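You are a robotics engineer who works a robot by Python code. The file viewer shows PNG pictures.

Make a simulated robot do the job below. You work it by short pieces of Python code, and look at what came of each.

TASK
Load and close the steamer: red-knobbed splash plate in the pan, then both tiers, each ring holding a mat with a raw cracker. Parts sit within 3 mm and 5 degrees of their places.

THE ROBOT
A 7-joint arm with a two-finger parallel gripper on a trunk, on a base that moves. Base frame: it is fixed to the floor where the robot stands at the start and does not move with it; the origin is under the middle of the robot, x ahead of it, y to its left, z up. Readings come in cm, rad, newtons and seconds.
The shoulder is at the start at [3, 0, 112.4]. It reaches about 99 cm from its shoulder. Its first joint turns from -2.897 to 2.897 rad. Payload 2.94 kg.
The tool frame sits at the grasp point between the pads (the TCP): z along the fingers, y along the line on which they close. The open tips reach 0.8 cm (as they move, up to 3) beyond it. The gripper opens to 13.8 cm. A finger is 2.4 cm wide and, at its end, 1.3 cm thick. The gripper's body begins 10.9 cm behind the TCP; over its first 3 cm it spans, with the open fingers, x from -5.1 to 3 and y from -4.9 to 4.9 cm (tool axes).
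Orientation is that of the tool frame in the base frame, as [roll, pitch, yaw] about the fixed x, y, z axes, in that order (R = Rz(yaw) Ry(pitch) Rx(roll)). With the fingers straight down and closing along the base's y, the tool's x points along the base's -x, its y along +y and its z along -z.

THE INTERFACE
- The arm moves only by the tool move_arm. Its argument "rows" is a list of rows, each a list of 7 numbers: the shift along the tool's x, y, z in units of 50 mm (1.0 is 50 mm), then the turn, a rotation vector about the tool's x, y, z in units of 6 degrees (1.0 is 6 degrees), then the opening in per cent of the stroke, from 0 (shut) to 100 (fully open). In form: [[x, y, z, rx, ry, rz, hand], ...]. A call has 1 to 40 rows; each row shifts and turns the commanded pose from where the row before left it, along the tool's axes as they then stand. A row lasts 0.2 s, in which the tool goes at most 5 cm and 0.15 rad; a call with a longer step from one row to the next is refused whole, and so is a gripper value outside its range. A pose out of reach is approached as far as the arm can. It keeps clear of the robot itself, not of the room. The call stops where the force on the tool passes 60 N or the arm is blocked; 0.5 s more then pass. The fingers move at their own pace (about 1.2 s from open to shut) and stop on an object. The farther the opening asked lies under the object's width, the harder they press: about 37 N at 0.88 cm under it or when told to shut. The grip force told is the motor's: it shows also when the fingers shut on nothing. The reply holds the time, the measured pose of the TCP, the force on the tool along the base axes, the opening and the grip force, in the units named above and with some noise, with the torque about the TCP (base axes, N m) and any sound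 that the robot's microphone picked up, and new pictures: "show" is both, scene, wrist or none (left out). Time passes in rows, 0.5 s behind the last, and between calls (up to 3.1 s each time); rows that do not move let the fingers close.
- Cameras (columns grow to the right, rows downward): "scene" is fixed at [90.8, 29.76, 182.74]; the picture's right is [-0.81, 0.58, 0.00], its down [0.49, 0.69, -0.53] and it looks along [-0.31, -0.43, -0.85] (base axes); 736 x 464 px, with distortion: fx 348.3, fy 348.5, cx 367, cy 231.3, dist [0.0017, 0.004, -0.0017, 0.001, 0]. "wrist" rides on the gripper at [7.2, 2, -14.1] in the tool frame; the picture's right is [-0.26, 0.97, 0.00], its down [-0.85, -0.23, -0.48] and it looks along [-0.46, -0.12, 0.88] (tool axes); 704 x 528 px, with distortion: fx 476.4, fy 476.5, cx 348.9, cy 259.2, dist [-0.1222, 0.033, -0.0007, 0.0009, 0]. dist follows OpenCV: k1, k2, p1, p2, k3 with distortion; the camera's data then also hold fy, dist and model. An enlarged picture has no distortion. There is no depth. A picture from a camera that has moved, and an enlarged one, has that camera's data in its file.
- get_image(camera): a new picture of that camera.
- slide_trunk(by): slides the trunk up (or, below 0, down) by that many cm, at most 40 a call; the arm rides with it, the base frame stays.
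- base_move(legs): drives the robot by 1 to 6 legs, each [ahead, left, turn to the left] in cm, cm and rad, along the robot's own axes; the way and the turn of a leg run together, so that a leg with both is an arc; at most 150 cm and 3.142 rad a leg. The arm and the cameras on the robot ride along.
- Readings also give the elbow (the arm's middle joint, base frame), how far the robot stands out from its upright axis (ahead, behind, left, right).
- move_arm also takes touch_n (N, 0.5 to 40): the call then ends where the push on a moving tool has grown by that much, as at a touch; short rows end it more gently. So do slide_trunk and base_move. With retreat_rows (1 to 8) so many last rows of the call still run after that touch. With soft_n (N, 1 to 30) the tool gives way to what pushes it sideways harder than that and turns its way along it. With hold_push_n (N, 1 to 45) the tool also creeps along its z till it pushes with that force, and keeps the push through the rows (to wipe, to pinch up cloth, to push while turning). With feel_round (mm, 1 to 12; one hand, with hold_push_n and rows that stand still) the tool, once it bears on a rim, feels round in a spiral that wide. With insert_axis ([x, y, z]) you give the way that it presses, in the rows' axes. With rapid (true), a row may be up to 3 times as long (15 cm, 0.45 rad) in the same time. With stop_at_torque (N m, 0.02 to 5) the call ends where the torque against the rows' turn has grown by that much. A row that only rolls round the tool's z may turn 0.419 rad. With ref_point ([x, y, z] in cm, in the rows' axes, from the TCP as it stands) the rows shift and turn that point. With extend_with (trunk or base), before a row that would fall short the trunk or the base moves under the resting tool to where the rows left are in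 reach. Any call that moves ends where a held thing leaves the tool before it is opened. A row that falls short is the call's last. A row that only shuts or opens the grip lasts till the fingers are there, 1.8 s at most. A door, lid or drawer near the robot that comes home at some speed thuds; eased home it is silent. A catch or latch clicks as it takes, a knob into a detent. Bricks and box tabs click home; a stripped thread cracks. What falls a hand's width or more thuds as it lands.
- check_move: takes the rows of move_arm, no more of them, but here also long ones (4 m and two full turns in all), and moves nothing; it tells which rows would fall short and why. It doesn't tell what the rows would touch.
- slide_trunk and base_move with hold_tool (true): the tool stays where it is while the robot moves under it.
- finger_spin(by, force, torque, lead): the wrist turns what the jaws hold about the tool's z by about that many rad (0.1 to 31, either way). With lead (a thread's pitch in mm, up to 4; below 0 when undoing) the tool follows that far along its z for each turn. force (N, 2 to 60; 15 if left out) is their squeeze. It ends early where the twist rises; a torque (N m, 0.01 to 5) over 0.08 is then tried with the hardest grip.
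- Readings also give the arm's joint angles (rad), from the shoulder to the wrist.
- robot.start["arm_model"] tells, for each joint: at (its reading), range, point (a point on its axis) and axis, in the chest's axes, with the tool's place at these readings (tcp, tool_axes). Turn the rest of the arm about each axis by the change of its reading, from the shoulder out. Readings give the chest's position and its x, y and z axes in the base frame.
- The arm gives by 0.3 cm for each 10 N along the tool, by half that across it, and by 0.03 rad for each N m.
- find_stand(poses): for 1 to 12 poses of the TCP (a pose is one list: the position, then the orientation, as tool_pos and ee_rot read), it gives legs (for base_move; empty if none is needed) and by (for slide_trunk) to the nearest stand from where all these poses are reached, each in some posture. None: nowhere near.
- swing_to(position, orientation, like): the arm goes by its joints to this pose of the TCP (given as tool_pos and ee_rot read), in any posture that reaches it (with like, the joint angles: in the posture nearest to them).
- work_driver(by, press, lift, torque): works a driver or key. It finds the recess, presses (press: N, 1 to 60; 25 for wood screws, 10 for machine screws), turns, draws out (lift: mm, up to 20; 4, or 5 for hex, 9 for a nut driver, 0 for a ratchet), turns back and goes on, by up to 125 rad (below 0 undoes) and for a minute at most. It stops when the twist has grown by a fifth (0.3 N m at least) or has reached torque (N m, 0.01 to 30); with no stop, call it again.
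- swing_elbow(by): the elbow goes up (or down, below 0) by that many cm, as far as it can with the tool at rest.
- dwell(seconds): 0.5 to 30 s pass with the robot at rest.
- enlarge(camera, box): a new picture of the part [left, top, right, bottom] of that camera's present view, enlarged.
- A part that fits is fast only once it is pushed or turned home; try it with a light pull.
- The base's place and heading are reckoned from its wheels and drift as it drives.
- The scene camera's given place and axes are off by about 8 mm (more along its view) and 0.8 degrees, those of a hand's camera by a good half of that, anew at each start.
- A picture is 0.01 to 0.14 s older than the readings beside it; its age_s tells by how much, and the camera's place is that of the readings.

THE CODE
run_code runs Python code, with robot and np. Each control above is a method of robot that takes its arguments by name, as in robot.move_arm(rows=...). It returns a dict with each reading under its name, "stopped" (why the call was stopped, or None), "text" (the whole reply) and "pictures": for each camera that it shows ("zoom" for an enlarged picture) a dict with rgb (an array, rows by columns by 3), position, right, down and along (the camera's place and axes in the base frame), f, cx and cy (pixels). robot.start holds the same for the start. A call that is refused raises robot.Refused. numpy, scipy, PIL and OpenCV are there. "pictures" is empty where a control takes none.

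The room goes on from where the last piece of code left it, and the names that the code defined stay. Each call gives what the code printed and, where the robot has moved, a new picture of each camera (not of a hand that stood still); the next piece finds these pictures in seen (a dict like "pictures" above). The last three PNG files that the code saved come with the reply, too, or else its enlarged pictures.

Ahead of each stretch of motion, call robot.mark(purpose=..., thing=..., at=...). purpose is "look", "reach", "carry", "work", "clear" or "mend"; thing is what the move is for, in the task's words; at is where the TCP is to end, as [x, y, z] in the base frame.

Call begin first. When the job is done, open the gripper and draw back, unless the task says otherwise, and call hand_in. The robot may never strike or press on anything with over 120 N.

Request:
begin()

```text
The code runs in /workdir/runs/start0.
time: 0.0
tool_pos: [15.83, -42.32, 113.57]
ee_rot: [-3.141, 0.0, -3.141]
wrist_force: [0.0, -0.5, 0.1]
torque: [-0.02, 0.0, 0.0]
width: 13.81
grasp_force: 0.2
joint angles: [0.99, 0.185, -0.33, 1.679, 0.061, 1.29, -1.332]
elbow: [7.31, -8.79, 147.08]
trunk travel left (down, up): [-34.4, 10.9]
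robot x, y, heading: [-0.19, 0.22, 0.003]
stands out: [28.3, 28.3, 28.3, 51.6]
chest position: [0.01, 0.0, 112.43]
chest axes: [[1.0, 0.0, 0.0], [0.0, 1.0, 0.0], [0.0, 0.0, 1.0]]
at 0 s; pictures: scene, wrist
```

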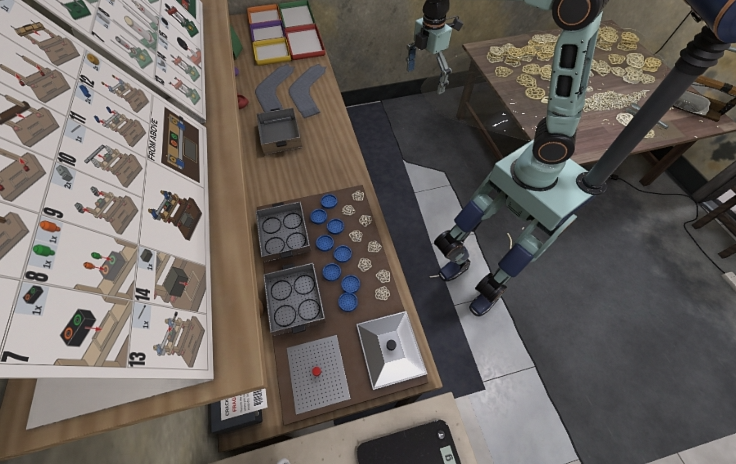

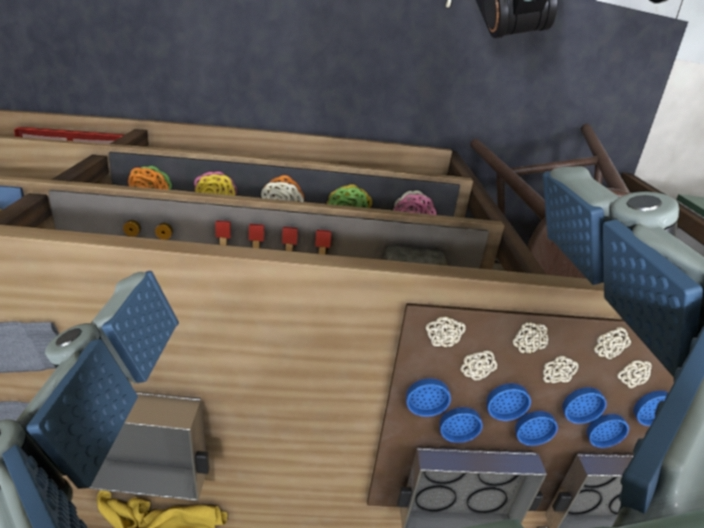

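```python
import numpy as np, cv2
from PIL import Image
print(robot.start.keys())
for k,v in robot.start.items():
    if k!='pictures': print(k, v)
for c,p in robot.start['pictures'].items():
    print(c,{k:v for k,v in p.items() if k!='rgb'})
a=robot.enlarge(camera='scene',box=[240,180,440,330])
b=robot.enlarge(camera='scene',box=[250,290,450,440])
c=robot.enlarge(camera='scene',box=[220,80,340,170])
print({k:v for k,v in a['pictures']['zoom'].items() if k!='rgb'}, a['pictures']['zoom']['rgb'].shape)
```

```text
dict_keys(['stopped', 'text', 'time', 'tool_pos', 'ee_rot', 'wrist_force', 'torque', 'width', 'grasp_force', 'joint angles', 'elbow', 'trunk travel left (down, up)', 'robot x, y, heading', 'stands out', 'chest position', 'chest axes', 'pictures', 'arm_model'])
stopped None
text time: 0.0
tool_pos: [15.83, -42.32, 113.57]
ee_rot: [-3.141, 0.0, -3.141]
wrist_force: [0.0, -0.5, 0.1]
torque: [-0.02, 0.0, 0.0]
width: 13.81
grasp_force: 0.2
joint angles: [0.99, 0.185, -0.33, 1.679, 0.061, 1.29, -1.332]
elbow: [7.31, -8.79, 147.08]
trunk travel left (down, up): [-34.4, 10.9]
robot x, y, heading: [-0.19, 0.22, 0.003]
stands out: [28.3, 28.3, 28.3, 51.6]
chest position: [0.01, 0.0, 112.43]
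chest axes: [[1.0, 0.0, 0.0], [0.0, 1.0, 0.0], [0.0, 0.0, 1.0]]
time 0.0
tool_pos [15.83, -42.32, 113.57]
ee_rot [-3.141, 0.0, -3.141]
wrist_force [0.0, -0.5, 0.1]
torque [-0.02, 0.0, 0.0]
width 13.81
grasp_force 0.2
joint angles [0.99, 0.185, -0.33, 1.679, 0.061, 1.29, -1.332]
elbow [7.31, -8.79, 147.08]
trunk travel left (down, up) [-34.4, 10.9]
robot x, y, heading [-0.19, 0.22, 0.003]
stands out [28.3, 28.3, 28.3, 51.6]
chest position [0.01, 0.0, 112.43]
chest axes [[1.0, 0.0, 0.0], [0.0, 1.0, 0.0], [0.0, 0.0, 1.0]]
arm_model {'at': [0.9896, 0.18413, -0.33004, 1.67831, 0.06178, 1.28945, -1.33169], 'range': [[-2.86234, 2.86234], [-1.46608, 2.05949], [-2.56563, 2.56563], [0.03491, 2.56563], [-2.86234, 2.86234], [-2.00713, 2.00713], [-3.00197, 3.00197]], 'point': [[3.0, 0.0, -14.0], [3.0, 0.0, 0.0], [4.09, -1.65, 10.62], [7.44, -8.78, 34.8], [10.42, -20.1, 34.97], [15.84, -42.31, 28.36], [15.84, -42.31, 21.36]], 'axis': [[0.0, 0.0, -1.0], [0.8358, 0.549, 0.0], [0.1005, -0.1531, 0.9831], [0.9656, 0.2532, -0.0593], [0.2276, -0.9333, -0.2777], [0.9715, 0.237, 0.0], [0.0, 0.0, -1.0]], 'slides': [False, False, False, False, False, False, False], 'tcp': [15.84, -42.31, 1.16], 'tool_axes': [[-1.0, -0.0001, 0.0], [-0.0001, 1.0, 0.0], [0.0, 0.0, -1.0]]}
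scene {'position': array([ 90.8 ,  29.76, 182.74]), 'right': array([-0.8131,  0.5821,  0.    ]), 'down': array([ 0.4947,  0.6911, -0.5269]), 'along': array([-0.3067, -0.4284, -0.8499]), 'f': 348.3, 'cx': 367.0, 'cy': 231.3, 'fy': 348.5, 'dist': array([ 0.0017,  0.004 , -0.0017,  0.001 ,  0.    ]), 'model': 'radial', 'age_s': 0.035}
wrist {'position': array([  8.54, -40.44, 127.66]), 'right': array([0.261 , 0.9654, 0.0011]), 'down': array([ 0.8489, -0.2301,  0.4759]), 'along': array([ 0.4597, -0.1232, -0.8795]), 'f': 476.4, 'cx': 348.9, 'cy': 259.2, 'fy': 476.5, 'dist': array([-0.1222,  0.033 , -0.0007,  0.0009,  0.    ]), 'model': 'radial', 'age_s': 0.047}
{'position': array([ 90.8 ,  29.76, 182.74]), 'right': array([-0.8131,  0.5821,  0.    ]), 'down': array([ 0.4947,  0.6911, -0.5269]), 'along': array([-0.3067, -0.4284, -0.8499]), 'f': 1069.0, 'cx': 451.2, 'cy': 157.2, 'age_s': 0.035} (461, 736, 3)
at 0 s; pictures: 002_zoom.png, 003_zoom.png, 004_zoom.png
```

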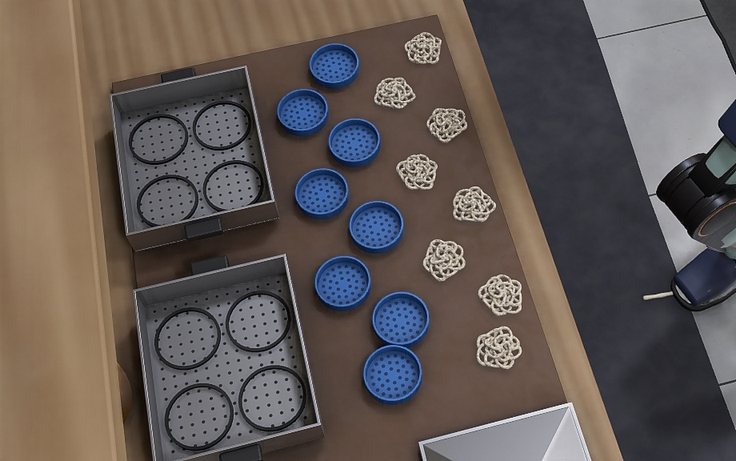

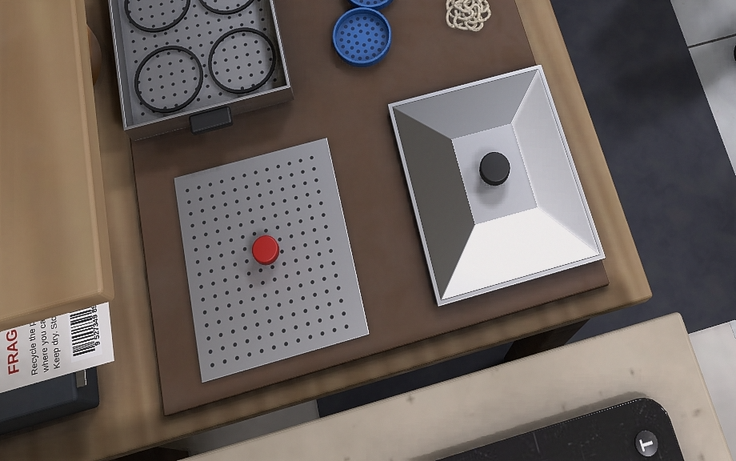

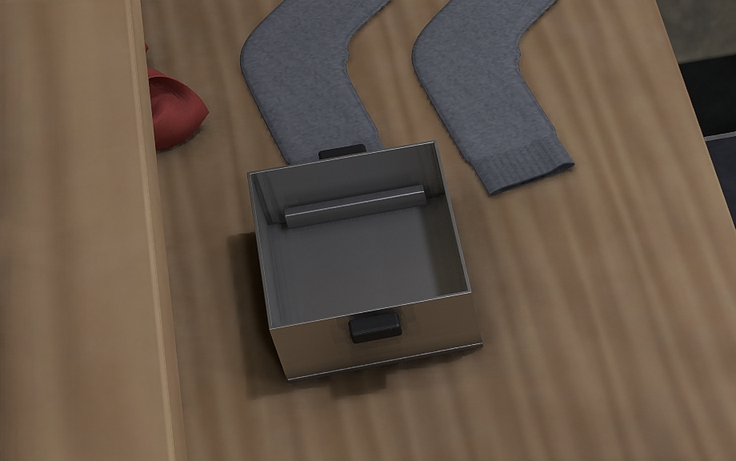

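```python
S0=robot.start['pictures']['scene']; W0=robot.start['pictures']['wrist']
zA,zB,zC=a['pictures']['zoom'],b['pictures']['zoom'],c['pictures']['zoom']
w1=robot.enlarge(camera='wrist',box=[360,280,704,528])['pictures']['zoom']
w2=robot.enlarge(camera='wrist',box=[40,360,260,528])['pictures']['zoom']
s1=robot.enlarge(camera='scene',box=[245,190,345,275])['pictures']['zoom']
for z in (w1,w2,s1): print(z['rgb'].shape,z['f'],z['cx'],z['cy'])
```

```text
(525, 704, 3) 884.1 -20.7 -30.3
(525, 704, 3) 1302.4 936.4 -278.6
(461, 736, 3) 1886.4 758.3 223.4
at 0 s; pictures: 005_zoom.png, 006_zoom.png, 007_zoom.png
```

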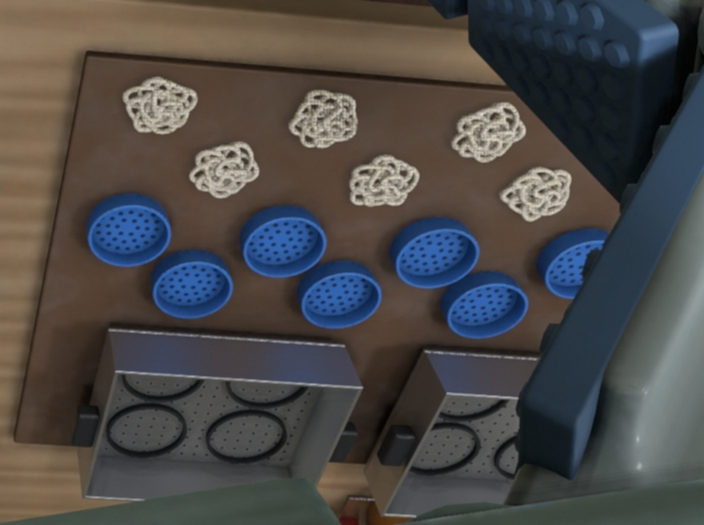

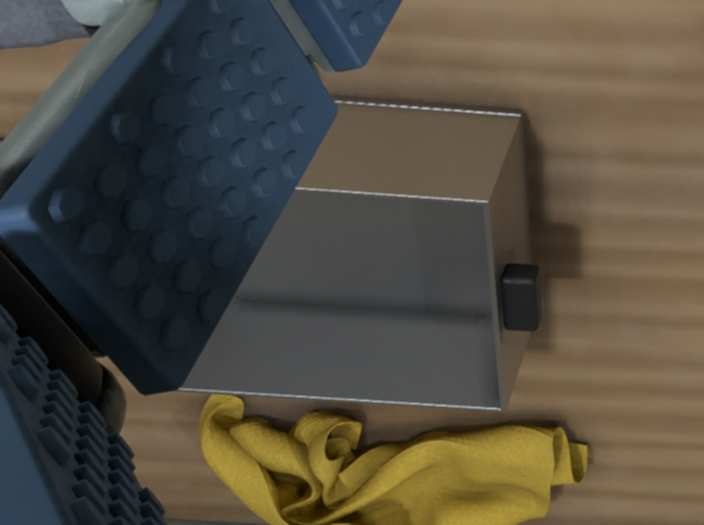

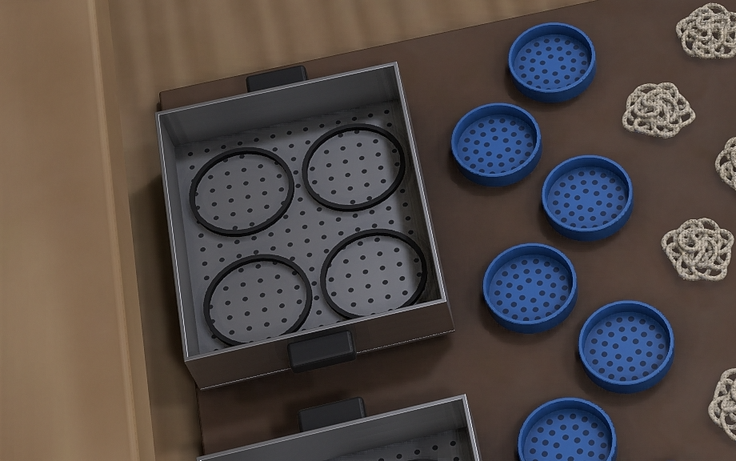

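```python
from scipy.spatial.transform import Rotation as Rot
from scipy.optimize import least_squares
def ray(c,u,v):
    fy=c.get('fy',c['f'])
    if 'dist' in c:
        K=np.array([[c['f'],0,c['cx']],[0,fy,c['cy']],[0,0,1.]])
        x,y=cv2.undistortPointsIter(np.array([[[u,v]]],float),K,np.array(c['dist'],float),None,None,(3,50,1e-9))[0,0]
    else:
        x,y=(u-c['cx'])/c['f'],(v-c['cy'])/fy
    d=np.array(c['along'])+x*np.array(c['right'])+y*np.array(c['down'])
    return np.array(c['position'],float),d/np.linalg.norm(d)
def onz(c,u,v,z):
    o,d=ray(c,u,v); return o+d*(z-o[2])/d[2]
def tri(*obs):
    A=np.zeros((3,3));bb=np.zeros(3);rs=[ray(*o) for o in obs]
    for o,d in rs:
        M=np.eye(3)-np.outer(d,d);A+=M;bb+=M@o
    p=np.linalg.solve(A,bb)
    return p,[round(float(np.linalg.norm(np.cross(p-o,d))),2) for o,d in rs]
def proj(c,P):
    P=np.atleast_2d(P)-np.array(c['position'])
    x=P@np.array(c['right']);y=P@np.array(c['down']);z=P@np.array(c['along'])
    x=x/z;y=y/z
    if 'dist' in c:
        k1,k2,p1,p2,k3=c['dist'];r2=x*x+y*y;s=1+k1*r2+k2*r2**2+k3*r2**3
        x,y=x*s+2*p1*x*y+p2*(r2+2*x*x),y*s+p1*(r2+2*y*y)+2*p2*x*y
    return np.c_[c['f']*x+c['cx'],c.get('fy',c['f'])*y+c['cy']]
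np.set_printoptions(precision=2,suppress=True,linewidth=150)
pairs={'board c':((437,15),(86,52)),'board far':((112,82),(14,441)),
'cr1':((423,48),(160,105)),'cr2':((394,93),(224,169)),'cr3':((447,124),(324,119)),'cr4':((417,172),(384,181)),'cr5':((474,204),(489,132)),'cr6':((444,260),(536,193)),
'm1':((334,63),(129,235)),'m2':((302,110),(192,289)),'m3':((354,141),(284,246)),
'tA c1':((246,66),(100,373)),'tA c2':((274,200),(362,386)),'tA c3':((111,94),(85,497)),'tA b':((279,219),(345,345))}
for k,(p,q) in pairs.items(): print(k,*tri((zA,*p),(w1,*q)))
print('pan',*tri((zC,470,292),(w2,487,201)),*tri((zC,271,328),(w2,502,409)),*tri((zC,482,344),(w2,521,114)))
```

```text
board c [ 42.27 -41.75  77.82] [0.44, 0.44]
board far [ 80.22 -56.07  78.47] [0.75, 0.75]
cr1 [ 47.13 -37.76  78.89] [0.41, 0.41]
cr2 [ 53.81 -34.27  78.96] [0.46, 0.46]
cr3 [ 51.26 -27.01  78.87] [0.45, 0.45]
cr4 [ 57.86 -23.45  79.13] [0.36, 0.36]
cr5 [ 55.13 -16.27  79.26] [0.35, 0.35]
cr6 [ 61.86 -12.78  79.09] [0.49, 0.49]
m1 [ 57.45 -41.83  79.7 ] [0.59, 0.59]
m2 [ 64.17 -38.2   79.74] [0.6, 0.6]
m3 [ 61.59 -30.99  79.7 ] [0.55, 0.55]
tA c1 [ 67.08 -45.95  82.86] [1.16, 1.16]
tA c2 [ 73.65 -27.48  83.45] [0.54, 0.54]
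tA c3 [ 81.58 -50.51  83.49] [0.75, 0.75]
tA b [ 73.79 -27.34  79.63] [0.61, 0.61]
pan [ 50.86 -73.51  83.3 ] [0.79, 0.79] [ 65.39 -79.12  83.42] [0.9, 0.9] [ 50.85 -73.45  77.71] [0.79, 0.79]
at 0 s; pictures: none, as the robot has not moved
```

```python
e1=robot.enlarge(camera='scene',box=[0,250,330,464])['pictures']['zoom']
e2=robot.enlarge(camera='scene',box=[150,0,420,170])['pictures']['zoom']
e3=robot.enlarge(camera='scene',box=[380,100,680,330])['pictures']['zoom']
```

```text
at 0 s; pictures: 008_zoom.png, 009_zoom.png, 010_zoom.png
```

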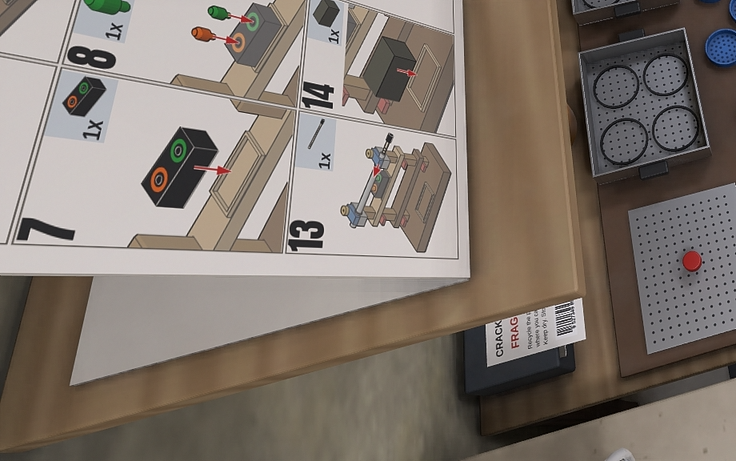

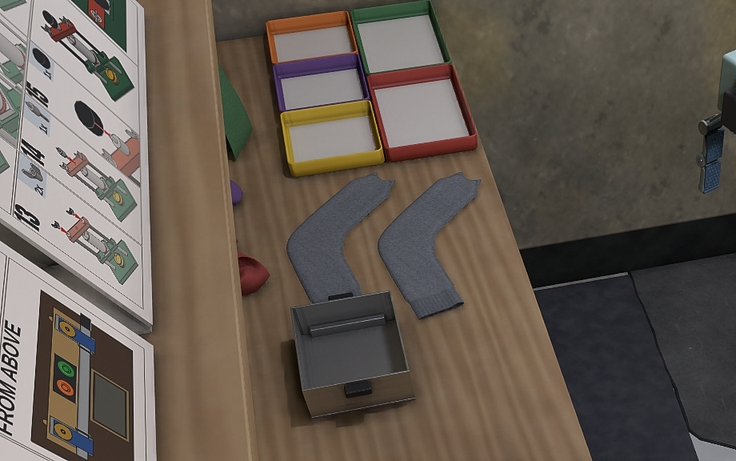

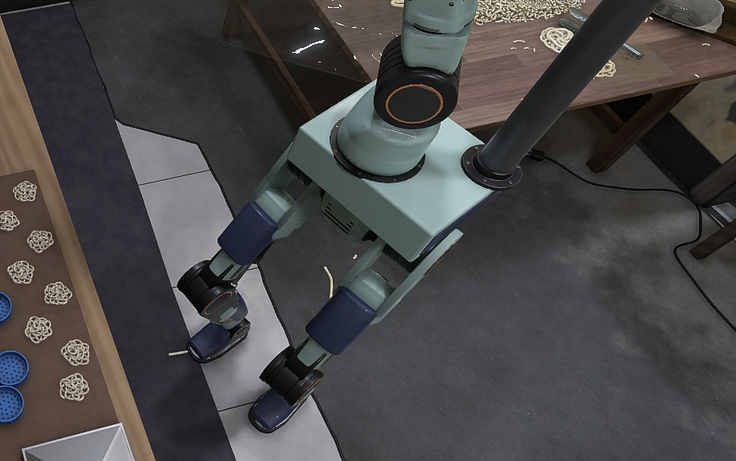

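```python
p1=onz(zB,651,297,78); p2=onz(e2,592,458,78); p3=onz(e2,480,150,78)
print(p1,p2,p3)
d=p1-p3; ang=np.arctan2(d[1],d[0])-np.pi/2; print(np.degrees(ang))
U=np.array([np.cos(ang),np.sin(ang),0]);V=np.array([-np.sin(ang),np.cos(ang),0])
uv=lambda p:np.array([p@U,p@V,p[2]])
print('front',uv(p1),uv(p2),uv(p3),'back corner',uv(onz(e1,482,425,78)),'far end',uv(onz(e2,220,41,78)))
print('cam',uv(S0['position']))
for h in (110,120,130,140,150):
    print(h,uv(onz(e1,574,290,h)),uv(onz(e2,205,0,h)),uv(onz(e1,0,445,h)),uv(onz(e1,33,280,h)))
print('lid',[uv(onz(zB,*p,79.3)) for p in [(388,103),(541,65),(604,258),(439,305)]],uv(onz(zB,494,166,85)))
print('plate',[uv(onz(zB,*p,78.6)) for p in [(174,178),(327,138),(369,334),(202,381)]],uv(onz(zB,265,247,81)))
print('tA',[uv(onz(s1,*p,83.3)) for p in [(156,113),(397,62),(446,301),(186,361)]])
print('tB',[uv(onz(zA,*p,83.3)) for p in [(134,290),(285,254),(320,423)]])
print('pan',[uv(onz(zC,*p,83.3)) for p in [(247,173),(434,141),(470,292),(271,328)]])
print('board',[uv(onz(z,*p,78.3)) for z,p in [(zA,(437,15)),(zA,(112,82)),(zB,(165,413)),(zB,(609,284))]])
print('other table',[uv(onz(zB,*p,h)) for h in (75,85,95) for p in [(680,313),(200,457)]])
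```

```text
[65.59 30.35 78.  ] [ 36.05 -46.57  78.  ] [   8.49 -121.31   78.  ]
-20.630348807676192
front [50.69 51.51 78.  ] [ 50.15 -30.88  78.  ] [  50.69 -110.54   78.  ] back corner [111.12  50.18  78.  ] far end [  95.75 -163.15   78.  ]
cam [ 74.49  59.84 182.74]
110 [ 91.52  44.73 110.  ] [  90.76 -107.77  110.  ] [137.96  44.4  110.  ] [138.66  31.26 110.  ]
120 [ 89.18  46.8  120.  ] [ 88.52 -84.73 120.  ] [129.23  46.52 120.  ] [129.84  35.19 120.  ]
130 [ 86.84  48.88 130.  ] [ 86.29 -61.69 130.  ] [120.51  48.65 130.  ] [121.02  39.12 130.  ]
140 [ 84.5   50.96 140.  ] [ 84.05 -38.64 140.  ] [111.78  50.77 140.  ] [112.2   43.05 140.  ]
150 [ 82.16  53.04 150.  ] [ 81.81 -15.6  150.  ] [103.06  52.89 150.  ] [103.37  46.98 150.  ]
lid [array([69.42, 28.57, 79.3 ]), array([53.74, 28.79, 79.3 ]), array([53.91, 47.45, 79.3 ]), array([69.45, 47.36, 79.3 ])] [61.9  38.29 85.  ]
plate [array([90.79, 30.09, 78.6 ]), array([75.93, 30.15, 78.6 ]), array([76.02, 47.94, 78.6 ]), array([90.85, 47.8 , 78.6 ])] [83.36 38.91 81.  ]
tA [array([ 93.86, -17.8 ,  83.3 ]), array([ 78.22, -17.84,  83.3 ]), array([78.24,  0.75, 83.3 ]), array([93.86,  0.8 , 83.3 ])]
tB [array([93.81,  7.3 , 83.3 ]), array([78.26,  7.24, 83.3 ]), array([78.25, 25.73, 83.3 ])]
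pan [array([ 88.78, -68.35,  83.3 ]), array([ 73.25, -68.32,  83.3 ]), array([ 73.2, -49.8,  83.3]), array([ 88.71, -49.87,  83.3 ])]
board [array([ 54.07, -23.41,  78.3 ]), array([ 94.41, -23.51,  78.3 ]), array([94.34, 49.36, 78.3 ]), array([54.04, 49.54, 78.3 ])]
other table [array([47.92, 53.24, 75.  ]), array([92.49, 53.15, 75.  ]), array([50.39, 53.85, 85.  ]), array([90.82, 53.77, 85.  ]), array([52.85, 54.47, 95.  ]), array([89.15, 54.39, 95.  ])]
at 0 s; pictures: none, as the robot has not moved
```

```python
f1=robot.enlarge(camera='wrist',box=[395,305,555,455])['pictures']['zoom']
f2=robot.enlarge(camera='scene',box=[315,245,415,320])['pictures']['zoom']
f3=robot.enlarge(camera='scene',box=[255,260,345,345])['pictures']['zoom']
```

```text
at 0 s; pictures: 011_zoom.png, 012_zoom.png, 013_zoom.png
```

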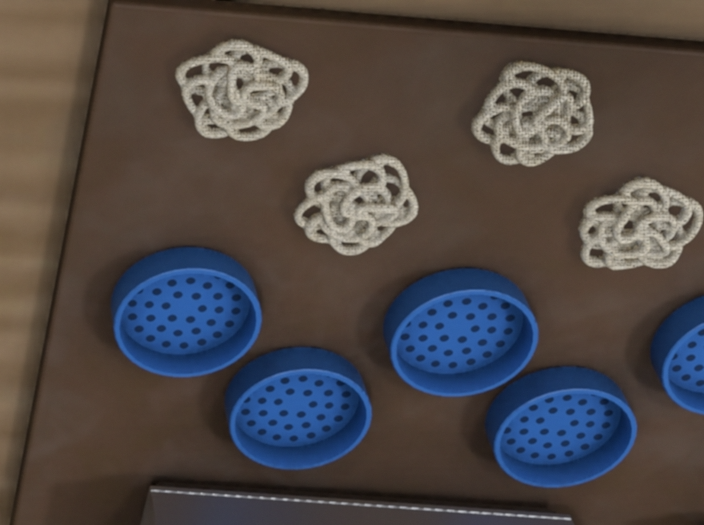

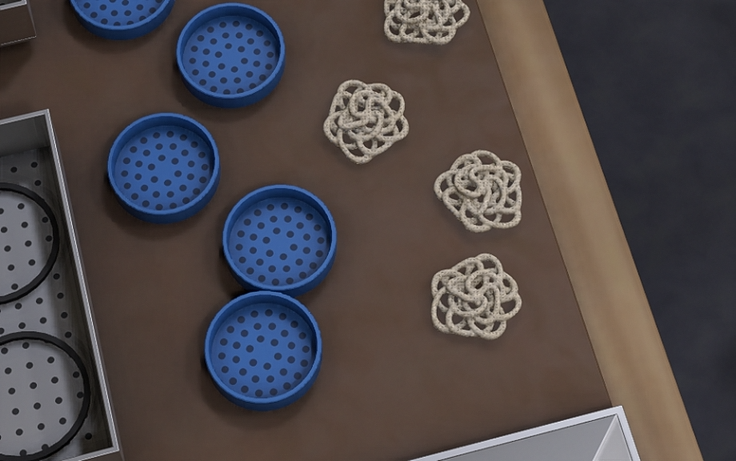

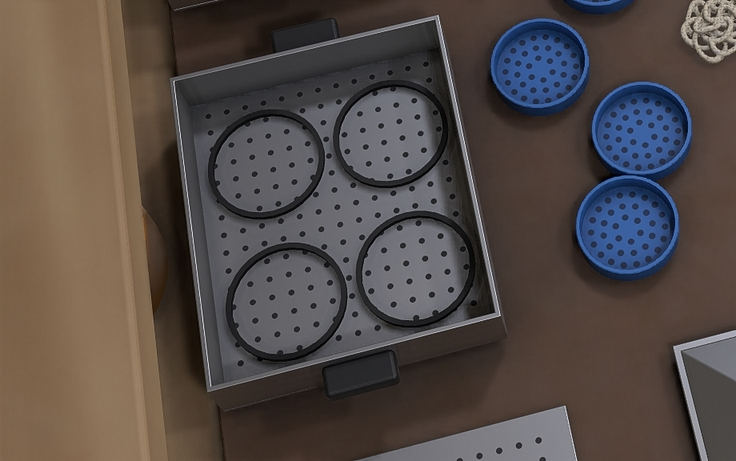

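```python
f4=robot.enlarge(camera='scene',box=[345,305,445,395])['pictures']['zoom']
f5=robot.enlarge(camera='scene',box=[270,330,370,420])['pictures']['zoom']
f6=robot.enlarge(camera='scene',box=[240,100,320,160])['pictures']['zoom']
```

```text
at 0 s; pictures: 014_zoom.png, 015_zoom.png, 016_zoom.png
```

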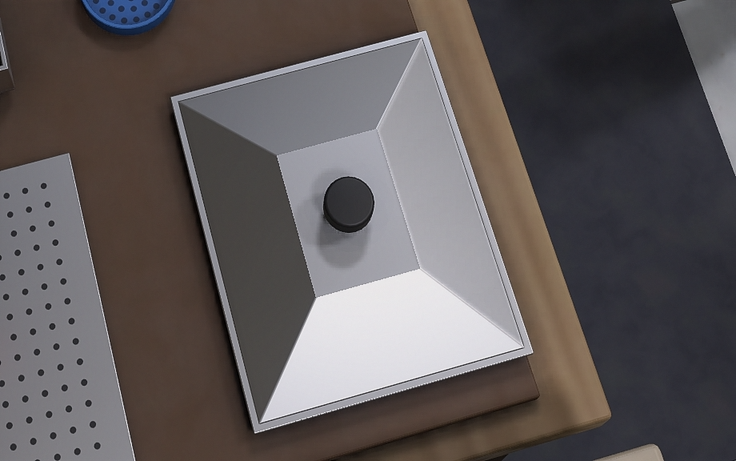

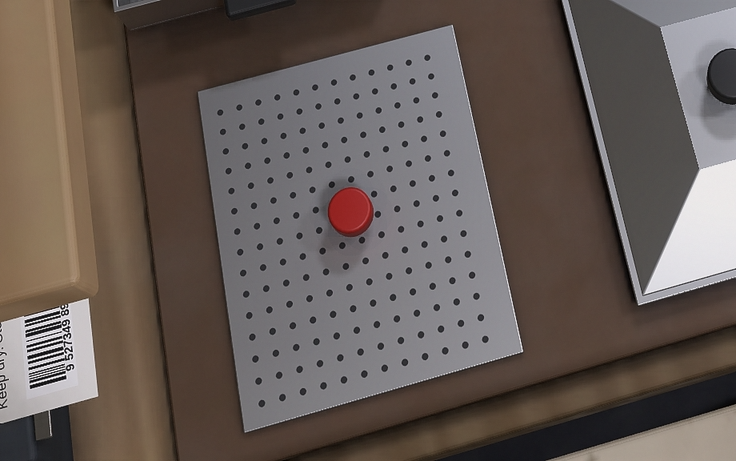

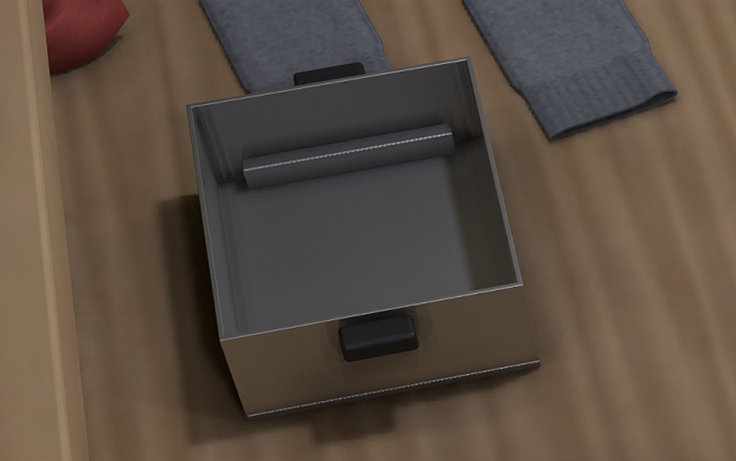

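```python
g1=robot.enlarge(camera='wrist',box=[60,255,220,400])['pictures']['zoom']
g2=robot.enlarge(camera='wrist',box=[520,155,680,300])['pictures']['zoom']
for p in [(475,145),(587,128),(452,150),(100,117)]: print(uv(onz(W0,*p,0)))
for p in [(463,45),(508,170),(736,130)]: print('back table',uv(onz(S0,*p,75)),uv(onz(S0,*p,50)))
def Rof(r): return Rot.from_euler('xyz',r).as_matrix()
R0=Rof(robot.start['ee_rot']); t0=np.array(robot.start['tool_pos'])
for z in (W0,w1,f1,g1,g2):
    print(R0.T@(z['position']-t0),np.round(R0.T@z['right'],4).tolist(),np.round(R0.T@z['along'],4).tolist())
print(robot.enlarge(camera='wrist',box=[0,0,704,528]).keys())
```

```text
[52.4   2.83  0.  ]
[44.08 33.    0.  ]
[54.46 -3.22  0.  ]
[ 53.65 -99.84   0.  ]
back table [ -23.48 -105.69   75.  ] [ -46.21 -144.1    50.  ]
back table [ -5.82 -18.17  75.  ] [-24.46 -36.27  50.  ]
back table [-111.96  -13.03   75.  ] [-155.23  -29.94   50.  ]
[  7.29   1.88 -14.09] [-0.2616, 0.9652, -0.0017] [-0.4596, -0.123, 0.8796]
[  7.29   1.88 -14.09] [-0.2616, 0.9652, -0.0017] [-0.4596, -0.123, 0.8796]
[  7.29   1.88 -14.09] [-0.2616, 0.9652, -0.0017] [-0.4596, -0.123, 0.8796]
[  7.29   1.88 -14.09] [-0.2616, 0.9652, -0.0017] [-0.4596, -0.123, 0.8796]
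[  7.29   1.88 -14.09] [-0.2616, 0.9652, -0.0017] [-0.4596, -0.123, 0.8796]
dict_keys(['stopped', 'text', '0.90 times; it has an f, cx and cy of its own', 'pictures'])
at 0 s; pictures: 017_zoom.png, 018_zoom.png, 019_zoom.png
```

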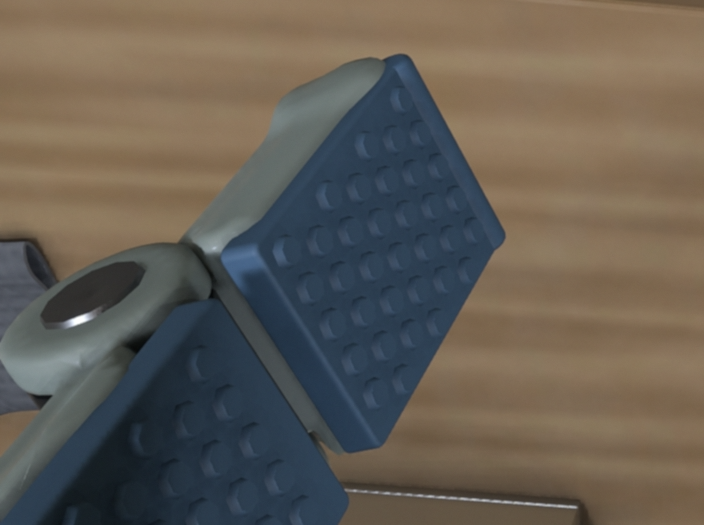

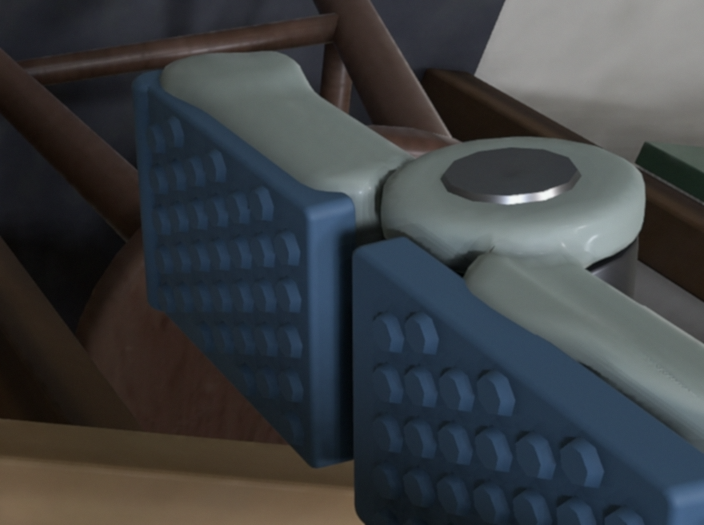

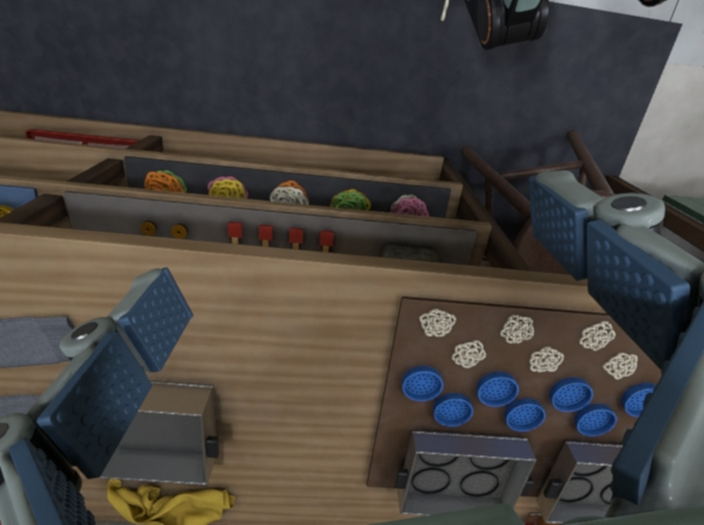

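```python
def intool(c,R,t):
    d=dict(c); d['position']=R.T@(c['position']-t)
    for k in('right','down','along'): d[k]=R.T@c[k]
    return d
def ony(c,u,v,y):
    o,d=ray(c,u,v); return o+d*(y-o[1])/d[1]
G1,G2=intool(g1,R0,t0),intool(g2,R0,t0)
for p in [(405,55),(505,240),(262,250),(382,445),(401,98),(473,231),(288,251),(376,393),(456,199),(366,145),(330,195)]: print('L',p,ony(G1,*p,-6.9))
for p in [(135,78),(149,305),(308,222),(312,467),(156,137),(287,248),(287,297),(289,342),(290,385),(260,204),(214,165),(172,131)]: print('R',p,ony(G2,*p,6.9))
h1=robot.enlarge(camera='scene',box=[440,0,736,230])['pictures']['zoom']
for nm,z,bx in (('gl',g1,(220,40,520,460)),('gr',g2,(120,50,380,480))):
    im=Image.fromarray(z['rgb']).crop(bx); im=im.resize((im.width*2,im.height*2),Image.LANCZOS)
    arr=np.clip(np.array(im).astype(float)*1.8,0,255).astype(np.uint8); Image.fromarray(arr).save(nm+'.png')
Image.fromarray(h1['rgb']).save('h1.png')
```

```text
L (405, 55) [ 1.27 -6.9   0.05]
L (505, 240) [-1.07 -6.9   0.03]
L (262, 250) [ 1.25 -6.9  -3.16]
L (382, 445) [-0.92 -6.9  -3.2 ]
L (401, 98) [ 1.02 -6.9  -0.37]
L (473, 231) [-0.62 -6.9  -0.4 ]
L (288, 251) [ 1.04 -6.9  -2.9 ]
L (376, 393) [-0.57 -6.9  -2.91]
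L (456, 199) [-0.22 -6.9  -0.39]
L (366, 145) [ 1.03 -6.9  -1.24]
L (330, 195) [ 1.03 -6.9  -2.05]
R (135, 78) [0.87 6.9  0.94]
R (149, 305) [-1.68  6.9   1.03]
R (308, 222) [ 0.9   6.9  -2.64]
R (312, 467) [-1.4   6.9  -2.61]
R (156, 137) [0.42 6.9  0.49]
R (287, 248) [ 0.5   6.9  -2.26]
R (287, 297) [ 0.04  6.9  -2.23]
R (289, 342) [-0.38  6.9  -2.25]
R (290, 385) [-0.8   6.9  -2.24]
R (260, 204) [ 0.68  6.9  -1.79]
R (214, 165) [ 0.67  6.9  -0.87]
R (172, 131) [0.64 6.9  0.06]
at 0 s; pictures: gl.png, gr.png, h1.png
```

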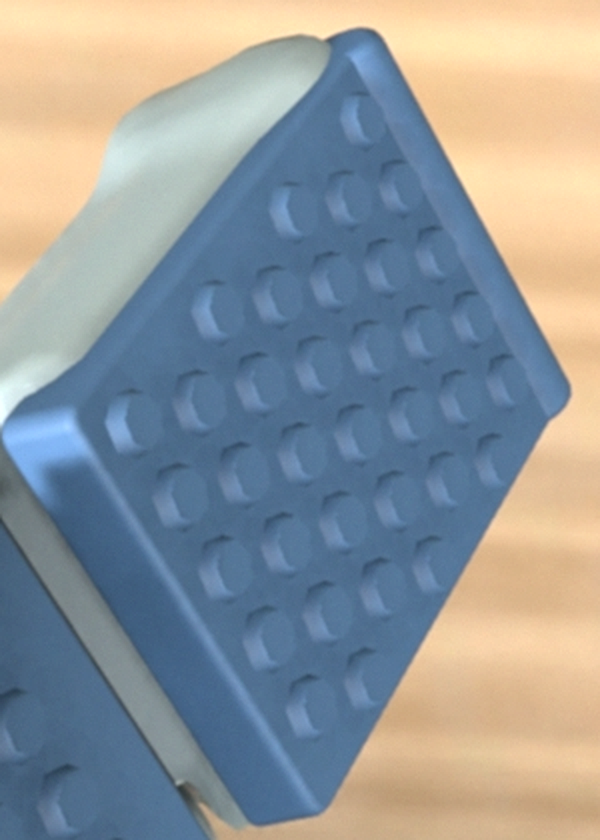

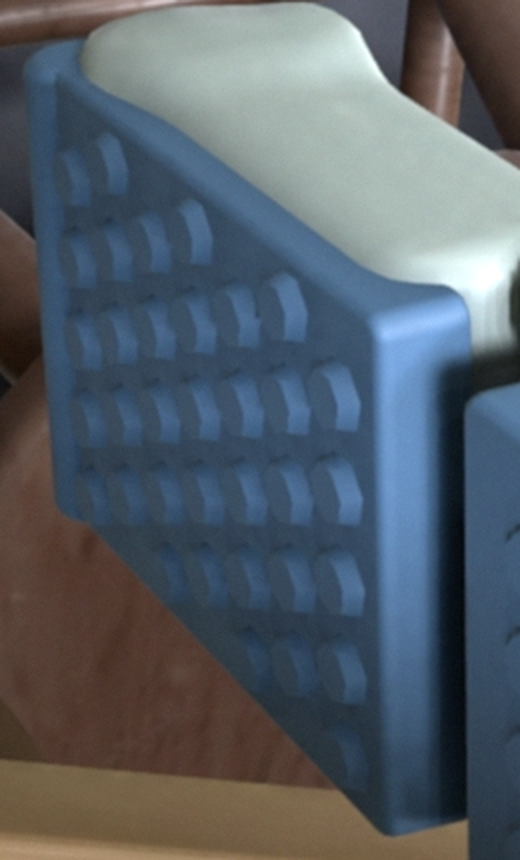

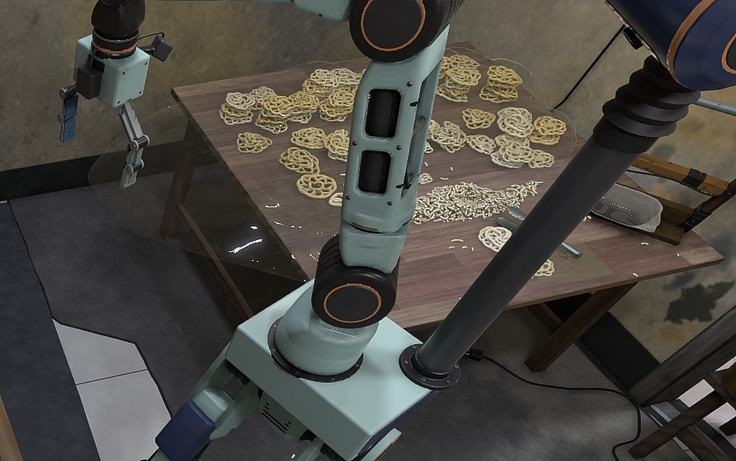

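```python
for p in [(163,236),(533,370)]: print('foot',uv(onz(h1,*p,0)))
for h in (30,40,50,60,70):
    print(h,[uv(onz(h1,*p,h)) for p in [(172,90),(724,258),(87,170),(215,270),(410,332)]])
AM=robot.start['arm_model']
def fk(q):
    pts=[np.array(p,float) for p in AM['point']];ax=[np.array(a,float) for a in AM['axis']]
    R=np.eye(3);t=np.zeros(3);P=[]
    for i in range(7):
        P.append(R@pts[i]+t)
        Ri=Rot.from_rotvec(ax[i]/np.linalg.norm(ax[i])*(q[i]-AM['at'][i])).as_matrix()
        t=R@(pts[i]-Ri@pts[i])+t;R=R@Ri
    return R@np.array(AM['tcp'])+t,R@np.array(AM['tool_axes']).T,np.array(P)
print(fk([0]*7))
import inspect
print([m for m in dir(robot) if not m.startswith('_')])
```

```text
foot [ -48.94 -130.1     0.  ]
foot [-142.67  -36.82    0.  ]
30 [array([ -64.16, -174.52,   30.  ]), array([-194.5 ,  -44.09,   30.  ]), array([ -16.41, -136.99,   30.  ]), array([-38.16, -80.37,  30.  ]), array([-81.87, -42.29,  30.  ])]
40 [array([ -55.08, -159.18,   40.  ]), array([-176.89,  -37.28,   40.  ]), array([ -10.45, -124.1 ,   40.  ]), array([-30.79, -71.19,  40.  ]), array([-71.64, -35.6 ,  40.  ])]
50 [array([ -46.01, -143.84,   50.  ]), array([-159.28,  -30.48,   50.  ]), array([  -4.5 , -111.22,   50.  ]), array([-23.41, -62.01,  50.  ]), array([-61.4 , -28.92,  50.  ])]
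60 [array([ -36.93, -128.49,   60.  ]), array([-141.67,  -23.67,   60.  ]), array([  1.45, -98.33,  60.  ]), array([-16.04, -52.83,  60.  ]), array([-51.16, -22.23,  60.  ])]
70 [array([ -27.85, -113.15,   70.  ]), array([-124.06,  -16.87,   70.  ]), array([  7.4 , -85.44,  70.  ]), array([ -8.66, -43.65,  70.  ]), array([-40.93, -15.54,  70.  ])]
(array([ 3. ,  0. , 98.2]), array([[ 1., -0., -0.],
       [ 0.,  1., -0.],
       [ 0.,  0.,  1.]]), array([[  3.  ,   0.  , -14.  ],
       [  3.  ,   0.  ,   0.  ],
       [  3.  ,   0.01,  10.8 ],
       [  6.43,   0.  ,  36.  ],
       [  3.  ,   0.  ,  47.2 ],
       [  3.01,   0.  ,  71.  ],
       [  3.01,   0.  ,  78.  ]]))
['Refused', 'start']
at 0 s; pictures: none, as the robot has not moved
```

```python
Ls={0:(0,[(136,423),(203,402),(263,383),(322,365),(377,349),(427,334),(474,319)]),
1:(0,[(183,498),(246,474),(305,453),(361,433),(414,414),(463,398),(510,381)]),
2:(0,[(229,569),(289,543),(346,520),(399,499),(449,480),(496,461)]),
3:(0,[(272,638),(331,611),(385,587),(436,564)]),4:(0,[(313,706),(369,678)]),
-1:(2,[(221,311),(280,295),(337,281),(389,266),(438,253)]),-2:(4,[(295,210),(351,198),(403,187)]),-3:(6,[(366,118)])}
Rs={1:[(68,178),(103,166)],2:[(73,260),(108,252),(144,243),(185,233)],3:[(78,342),(112,336),(148,330),(188,323),(230,316),(275,307)],
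4:[(83,419),(116,417),(152,414),(192,411),(233,407),(277,403),(325,398)]}
obsL=[(2.25-j-0.5*(i0+k),i0+k,220+(p[0]+.5)/2-.5,40+(p[1]+.5)/2-.5) for j,(i0,ps) in Ls.items() for k,p in enumerate(ps)]
obsR=[(1.75-(L-4)-0.5*(6-k),6-k,120+(p[0]+.5)/2-.5,50+(p[1]+.5)/2-.5) for L,ps in Rs.items() for k,p in enumerate(ps)]
obsR+=[(1.75-(L-4),0,120+p[0]/2,50+p[1]/2) for L,p in {5:(325,491),6:(326,584),7:(327,672),8:(329,761)}.items()]
obsL=np.array(obsL);obsR=np.array(obsR)
def adj(cT,x):
    d=dict(cT);dR=Rot.from_rotvec(x[3:6]).as_matrix();d['position']=cT['position']+x[:3]
    for k in('right','down','along'): d[k]=dR@cT[k]
    return d
def padres(x,pp):
    c_,dz,z0,s=pp
    PL=np.c_[c_*obsL[:,0],np.full(len(obsL),-6.9-s),z0+dz*obsL[:,1]]
    PR=np.c_[c_*obsR[:,0],np.full(len(obsR),6.9+s),z0+dz*obsR[:,1]]
    return np.r_[(proj(adj(G1,x),PL)-obsL[:,2:]).ravel(),(proj(adj(G2,x),PR)-obsR[:,2:]).ravel()]
def f(p): return np.r_[padres(p[:6],p[6:])/1.0,p[:3]/0.3,p[3:6]/0.006,p[9]/0.05]
r=least_squares(f,[0,0,0,0,0,0,.42,.43,-2.6,0]);print(np.round(r.x,4).tolist(),np.std(padres(r.x[:6],r.x[6:])))
print(np.round(np.sqrt(np.diag(np.linalg.inv(r.jac.T@r.jac))),4).tolist())
CAL=r.x[:6].copy();PP=r.x[6:].copy()
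def onx(c,u,v,x):
    o,d=ray(c,u,v); return o+d*(x-o[0])/d[0]
for p in [(405,55),(505,240),(262,250),(382,445)]: print('L',ony(adj(G1,CAL),*p,-6.9))
for p in [(135,78),(149,305),(308,222),(312,467)]: print('R',ony(adj(G2,CAL),*p,6.9))
for p in [(165,75),(285,55),(320,95),(410,155),(520,135),(645,200),(510,172)]: print('side',onx(adj(G2,CAL),*p,1.1))
```

```text
[-0.1463, 0.1907, -0.0, -0.0014, 0.0153, 0.001, 0.4138, 0.4301, -2.5139, 0.0026] 0.8089250531434885
[0.0547, 0.032, 0.3, 0.0014, 0.0016, 0.0008, 0.0031, 0.0032, 0.3114, 0.0492]
L [ 1.22 -6.9   0.48]
L [-1.18 -6.9   0.5 ]
L [ 1.15 -6.9  -2.8 ]
L [-1.07 -6.9  -2.81]
R [1.2  6.9  0.41]
R [-1.24  6.9   0.54]
R [ 1.17  6.9  -3.01]
R [-1.03  6.9  -2.94]
side [1.1  7.22 0.56]
side [1.1  8.2  0.33]
side [ 1.1   8.03 -0.71]
side [ 1.1   8.02 -2.21]
side [ 1.1   8.78 -2.31]
side [ 1.1   8.83 -3.69]
side [ 1.1   8.41 -2.85]
at 0 s; pictures: none, as the robot has not moved
```

```python
k1=robot.enlarge(camera='scene',box=[270,395,400,464])['pictures']['zoom']
for h in (0,10,15): print(h,uv(onz(zB,318,405,h)))
print('other wall skirting', uv(onz(e2,630,271,0)), [uv(onz(e2,620,229,h)) for h in (8,10,12,15)])
```

```text
0 [86.84 46.39  0.  ]
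10 [86.17 47.13 10.  ]
15 [85.83 47.49 15.  ]
other wall skirting [   2.31 -166.05    0.  ] [array([   3.04, -175.02,    8.  ]), array([   3.85, -172.33,   10.  ]), array([   4.67, -169.65,   12.  ]), array([   5.9 , -165.61,   15.  ])]
at 0 s; pictures: 021_zoom.png
```

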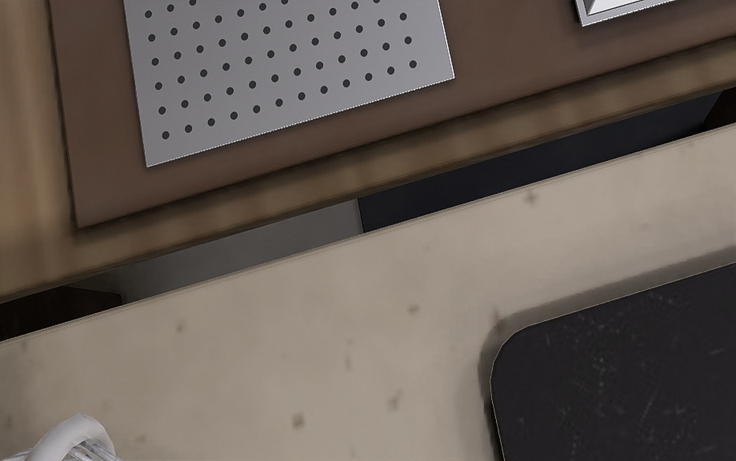

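```python
RT=Rot.from_euler('z',ang).as_matrix()      # table axes in the base frame
xy=lambda p:RT@np.array(p,float)
RD=np.diag([-1.,1,-1])
def ori(yaw=0,tilt=0): return RT@Rot.from_euler('z',yaw,degrees=True).as_matrix()@Rot.from_euler('y',-tilt,degrees=True).as_matrix()@RD
ST={'r':robot.start}; LOG=[]
def upd(r):
    ST['r']=r; LOG.append({k:v for k,v in r.items() if k!='pictures'}); return r
def pose(): return np.array(ST['r']['tool_pos'],float),Rof(ST['r']['ee_rot'])
def brief(r=None):
    r=r or ST['r'];p=np.array(r['tool_pos']);Rr=RT.T@Rof(r['ee_rot'])@RD
    e=Rot.from_matrix(Rr).as_euler('xyz',degrees=True)
    print('t',r['time'],'uvz',uv(p),'roll,tilt,yaw',e*[1,-1,1],'w',r['width'],'grip',r['grasp_force'],'F',RT.T@np.array(r['wrist_force']),'T',RT.T@np.array(r['torque']),'stop',r['stopped'])
    ex=[l for l in r['text'].split('\n') if l.split(':')[0] not in ('time','tool_pos','ee_rot','wrist_force','torque','width','grasp_force','elbow','trunk travel left (down, up)','robot x, y, heading','stands out','chest position','chest axes')]
    print('   ',ex)
def base_now():
    r=ST['r'];c_=np.array(r['chest position']);a_=np.array(r['chest axes'])[0];return c_[:2],np.arctan2(a_[1],a_[0])
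def leg_to(u,v,h):
    p,h0=base_now();d=xy([u,v,0])[:2]-p;c_,s_=np.cos(h0),np.sin(h0);d=np.array([[c_,s_],[-s_,c_]])@d;th=h-h0
    if abs(th)>1e-4: d=np.linalg.solve(np.array([[np.sin(th),-(1-np.cos(th))],[1-np.cos(th),np.sin(th)]])/th,d)
    return [float(d[0]),float(d[1]),float(th)]
leg=leg_to(19.5,3,ang);print(leg)
robot.mark(purpose='reach',thing='splash plate',at=xy([83.4,38.9,82]).tolist())
r=upd(robot.base_move(legs=[leg]));print(r['text']);print(uv(np.array(r['chest position'])))
```

```text
[19.819073899256914, -0.5449409915227441, -0.36006751252883595]
time: 1.8
tool_pos: [18.81, -49.33, 113.58]
ee_rot: [3.141, -0.001, 2.786]
wrist_force: [0.8, -0.3, -0.3]
torque: [-0.01, 0.02, 0.02]
width: 13.81
grasp_force: 0.0
joint angles: [0.99, 0.185, -0.33, 1.679, 0.063, 1.29, -1.332]
elbow: [22.71, -14.69, 147.24]
trunk travel left (down, up): [-34.4, 10.9]
robot x, y, heading: [18.81, -3.83, -0.36]
stands out: [28.3, 28.3, 28.3, 51.6]
chest position: [18.78, -4.02, 112.44]
chest axes: [[0.9376, -0.3478, -0.0002], [0.3478, 0.9376, 0.0001], [0.0001, -0.0001, 1.0]]
[ 18.99   2.85 112.44]
at 2 s; pictures: scene, wrist
```

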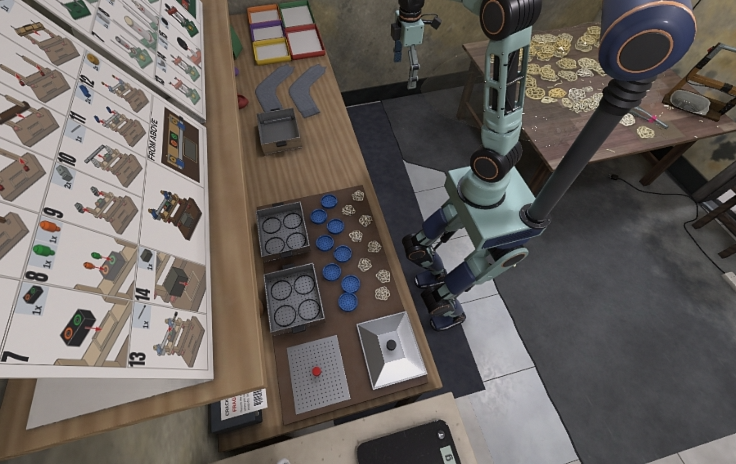

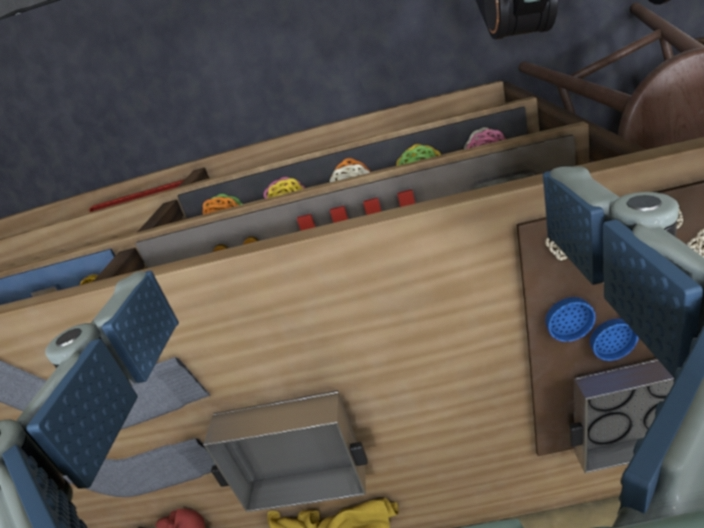

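```python
def shot(box=None,cam='wrist'):
    if box is None: c=robot.get_image(camera=cam)['pictures'][cam]
    else: c=robot.enlarge(camera=cam,box=[float(b) for b in box])['pictures']['zoom']
    c=dict(c)
    if cam=='wrist':
        t,R=pose(); c['t']=t;c['R']=R
    return c
MR=np.c_[[R0.T@W0[k] for k in('right','down','along')]].T; MP=R0.T@(W0['position']-t0)
def cal(c,x=None):
    """wrist picture with corrected mount, in table axes"""
    x=CAL if x is None else x
    Rc=np.c_[c['right'],c['down'],c['along']];Rt=Rc@np.linalg.inv(MR);t=c['position']-Rt@MP
    d=dict(c);Rn=RT.T@Rt@Rot.from_rotvec(x[3:6]).as_matrix()@MR
    d['position']=RT.T@(t+Rt@(MP+x[:3]));d['right'],d['down'],d['along']=Rn.T
    return d
def scn(c):
    d=dict(c)
    for k in('position','right','down','along'): d[k]=RT.T@c[k]
    return d
W1=seen['wrist']
n1=shot([190,380,390,525]); n2=shot([420,350,704,528])
t,R=pose();print(R.T@(n1['position']-t),R.T@n1['along'])
```

```text
[  7.44   1.87 -13.92] [-0.46 -0.13  0.88]
at 2 s; pictures: 024_zoom.png, 025_zoom.png
```

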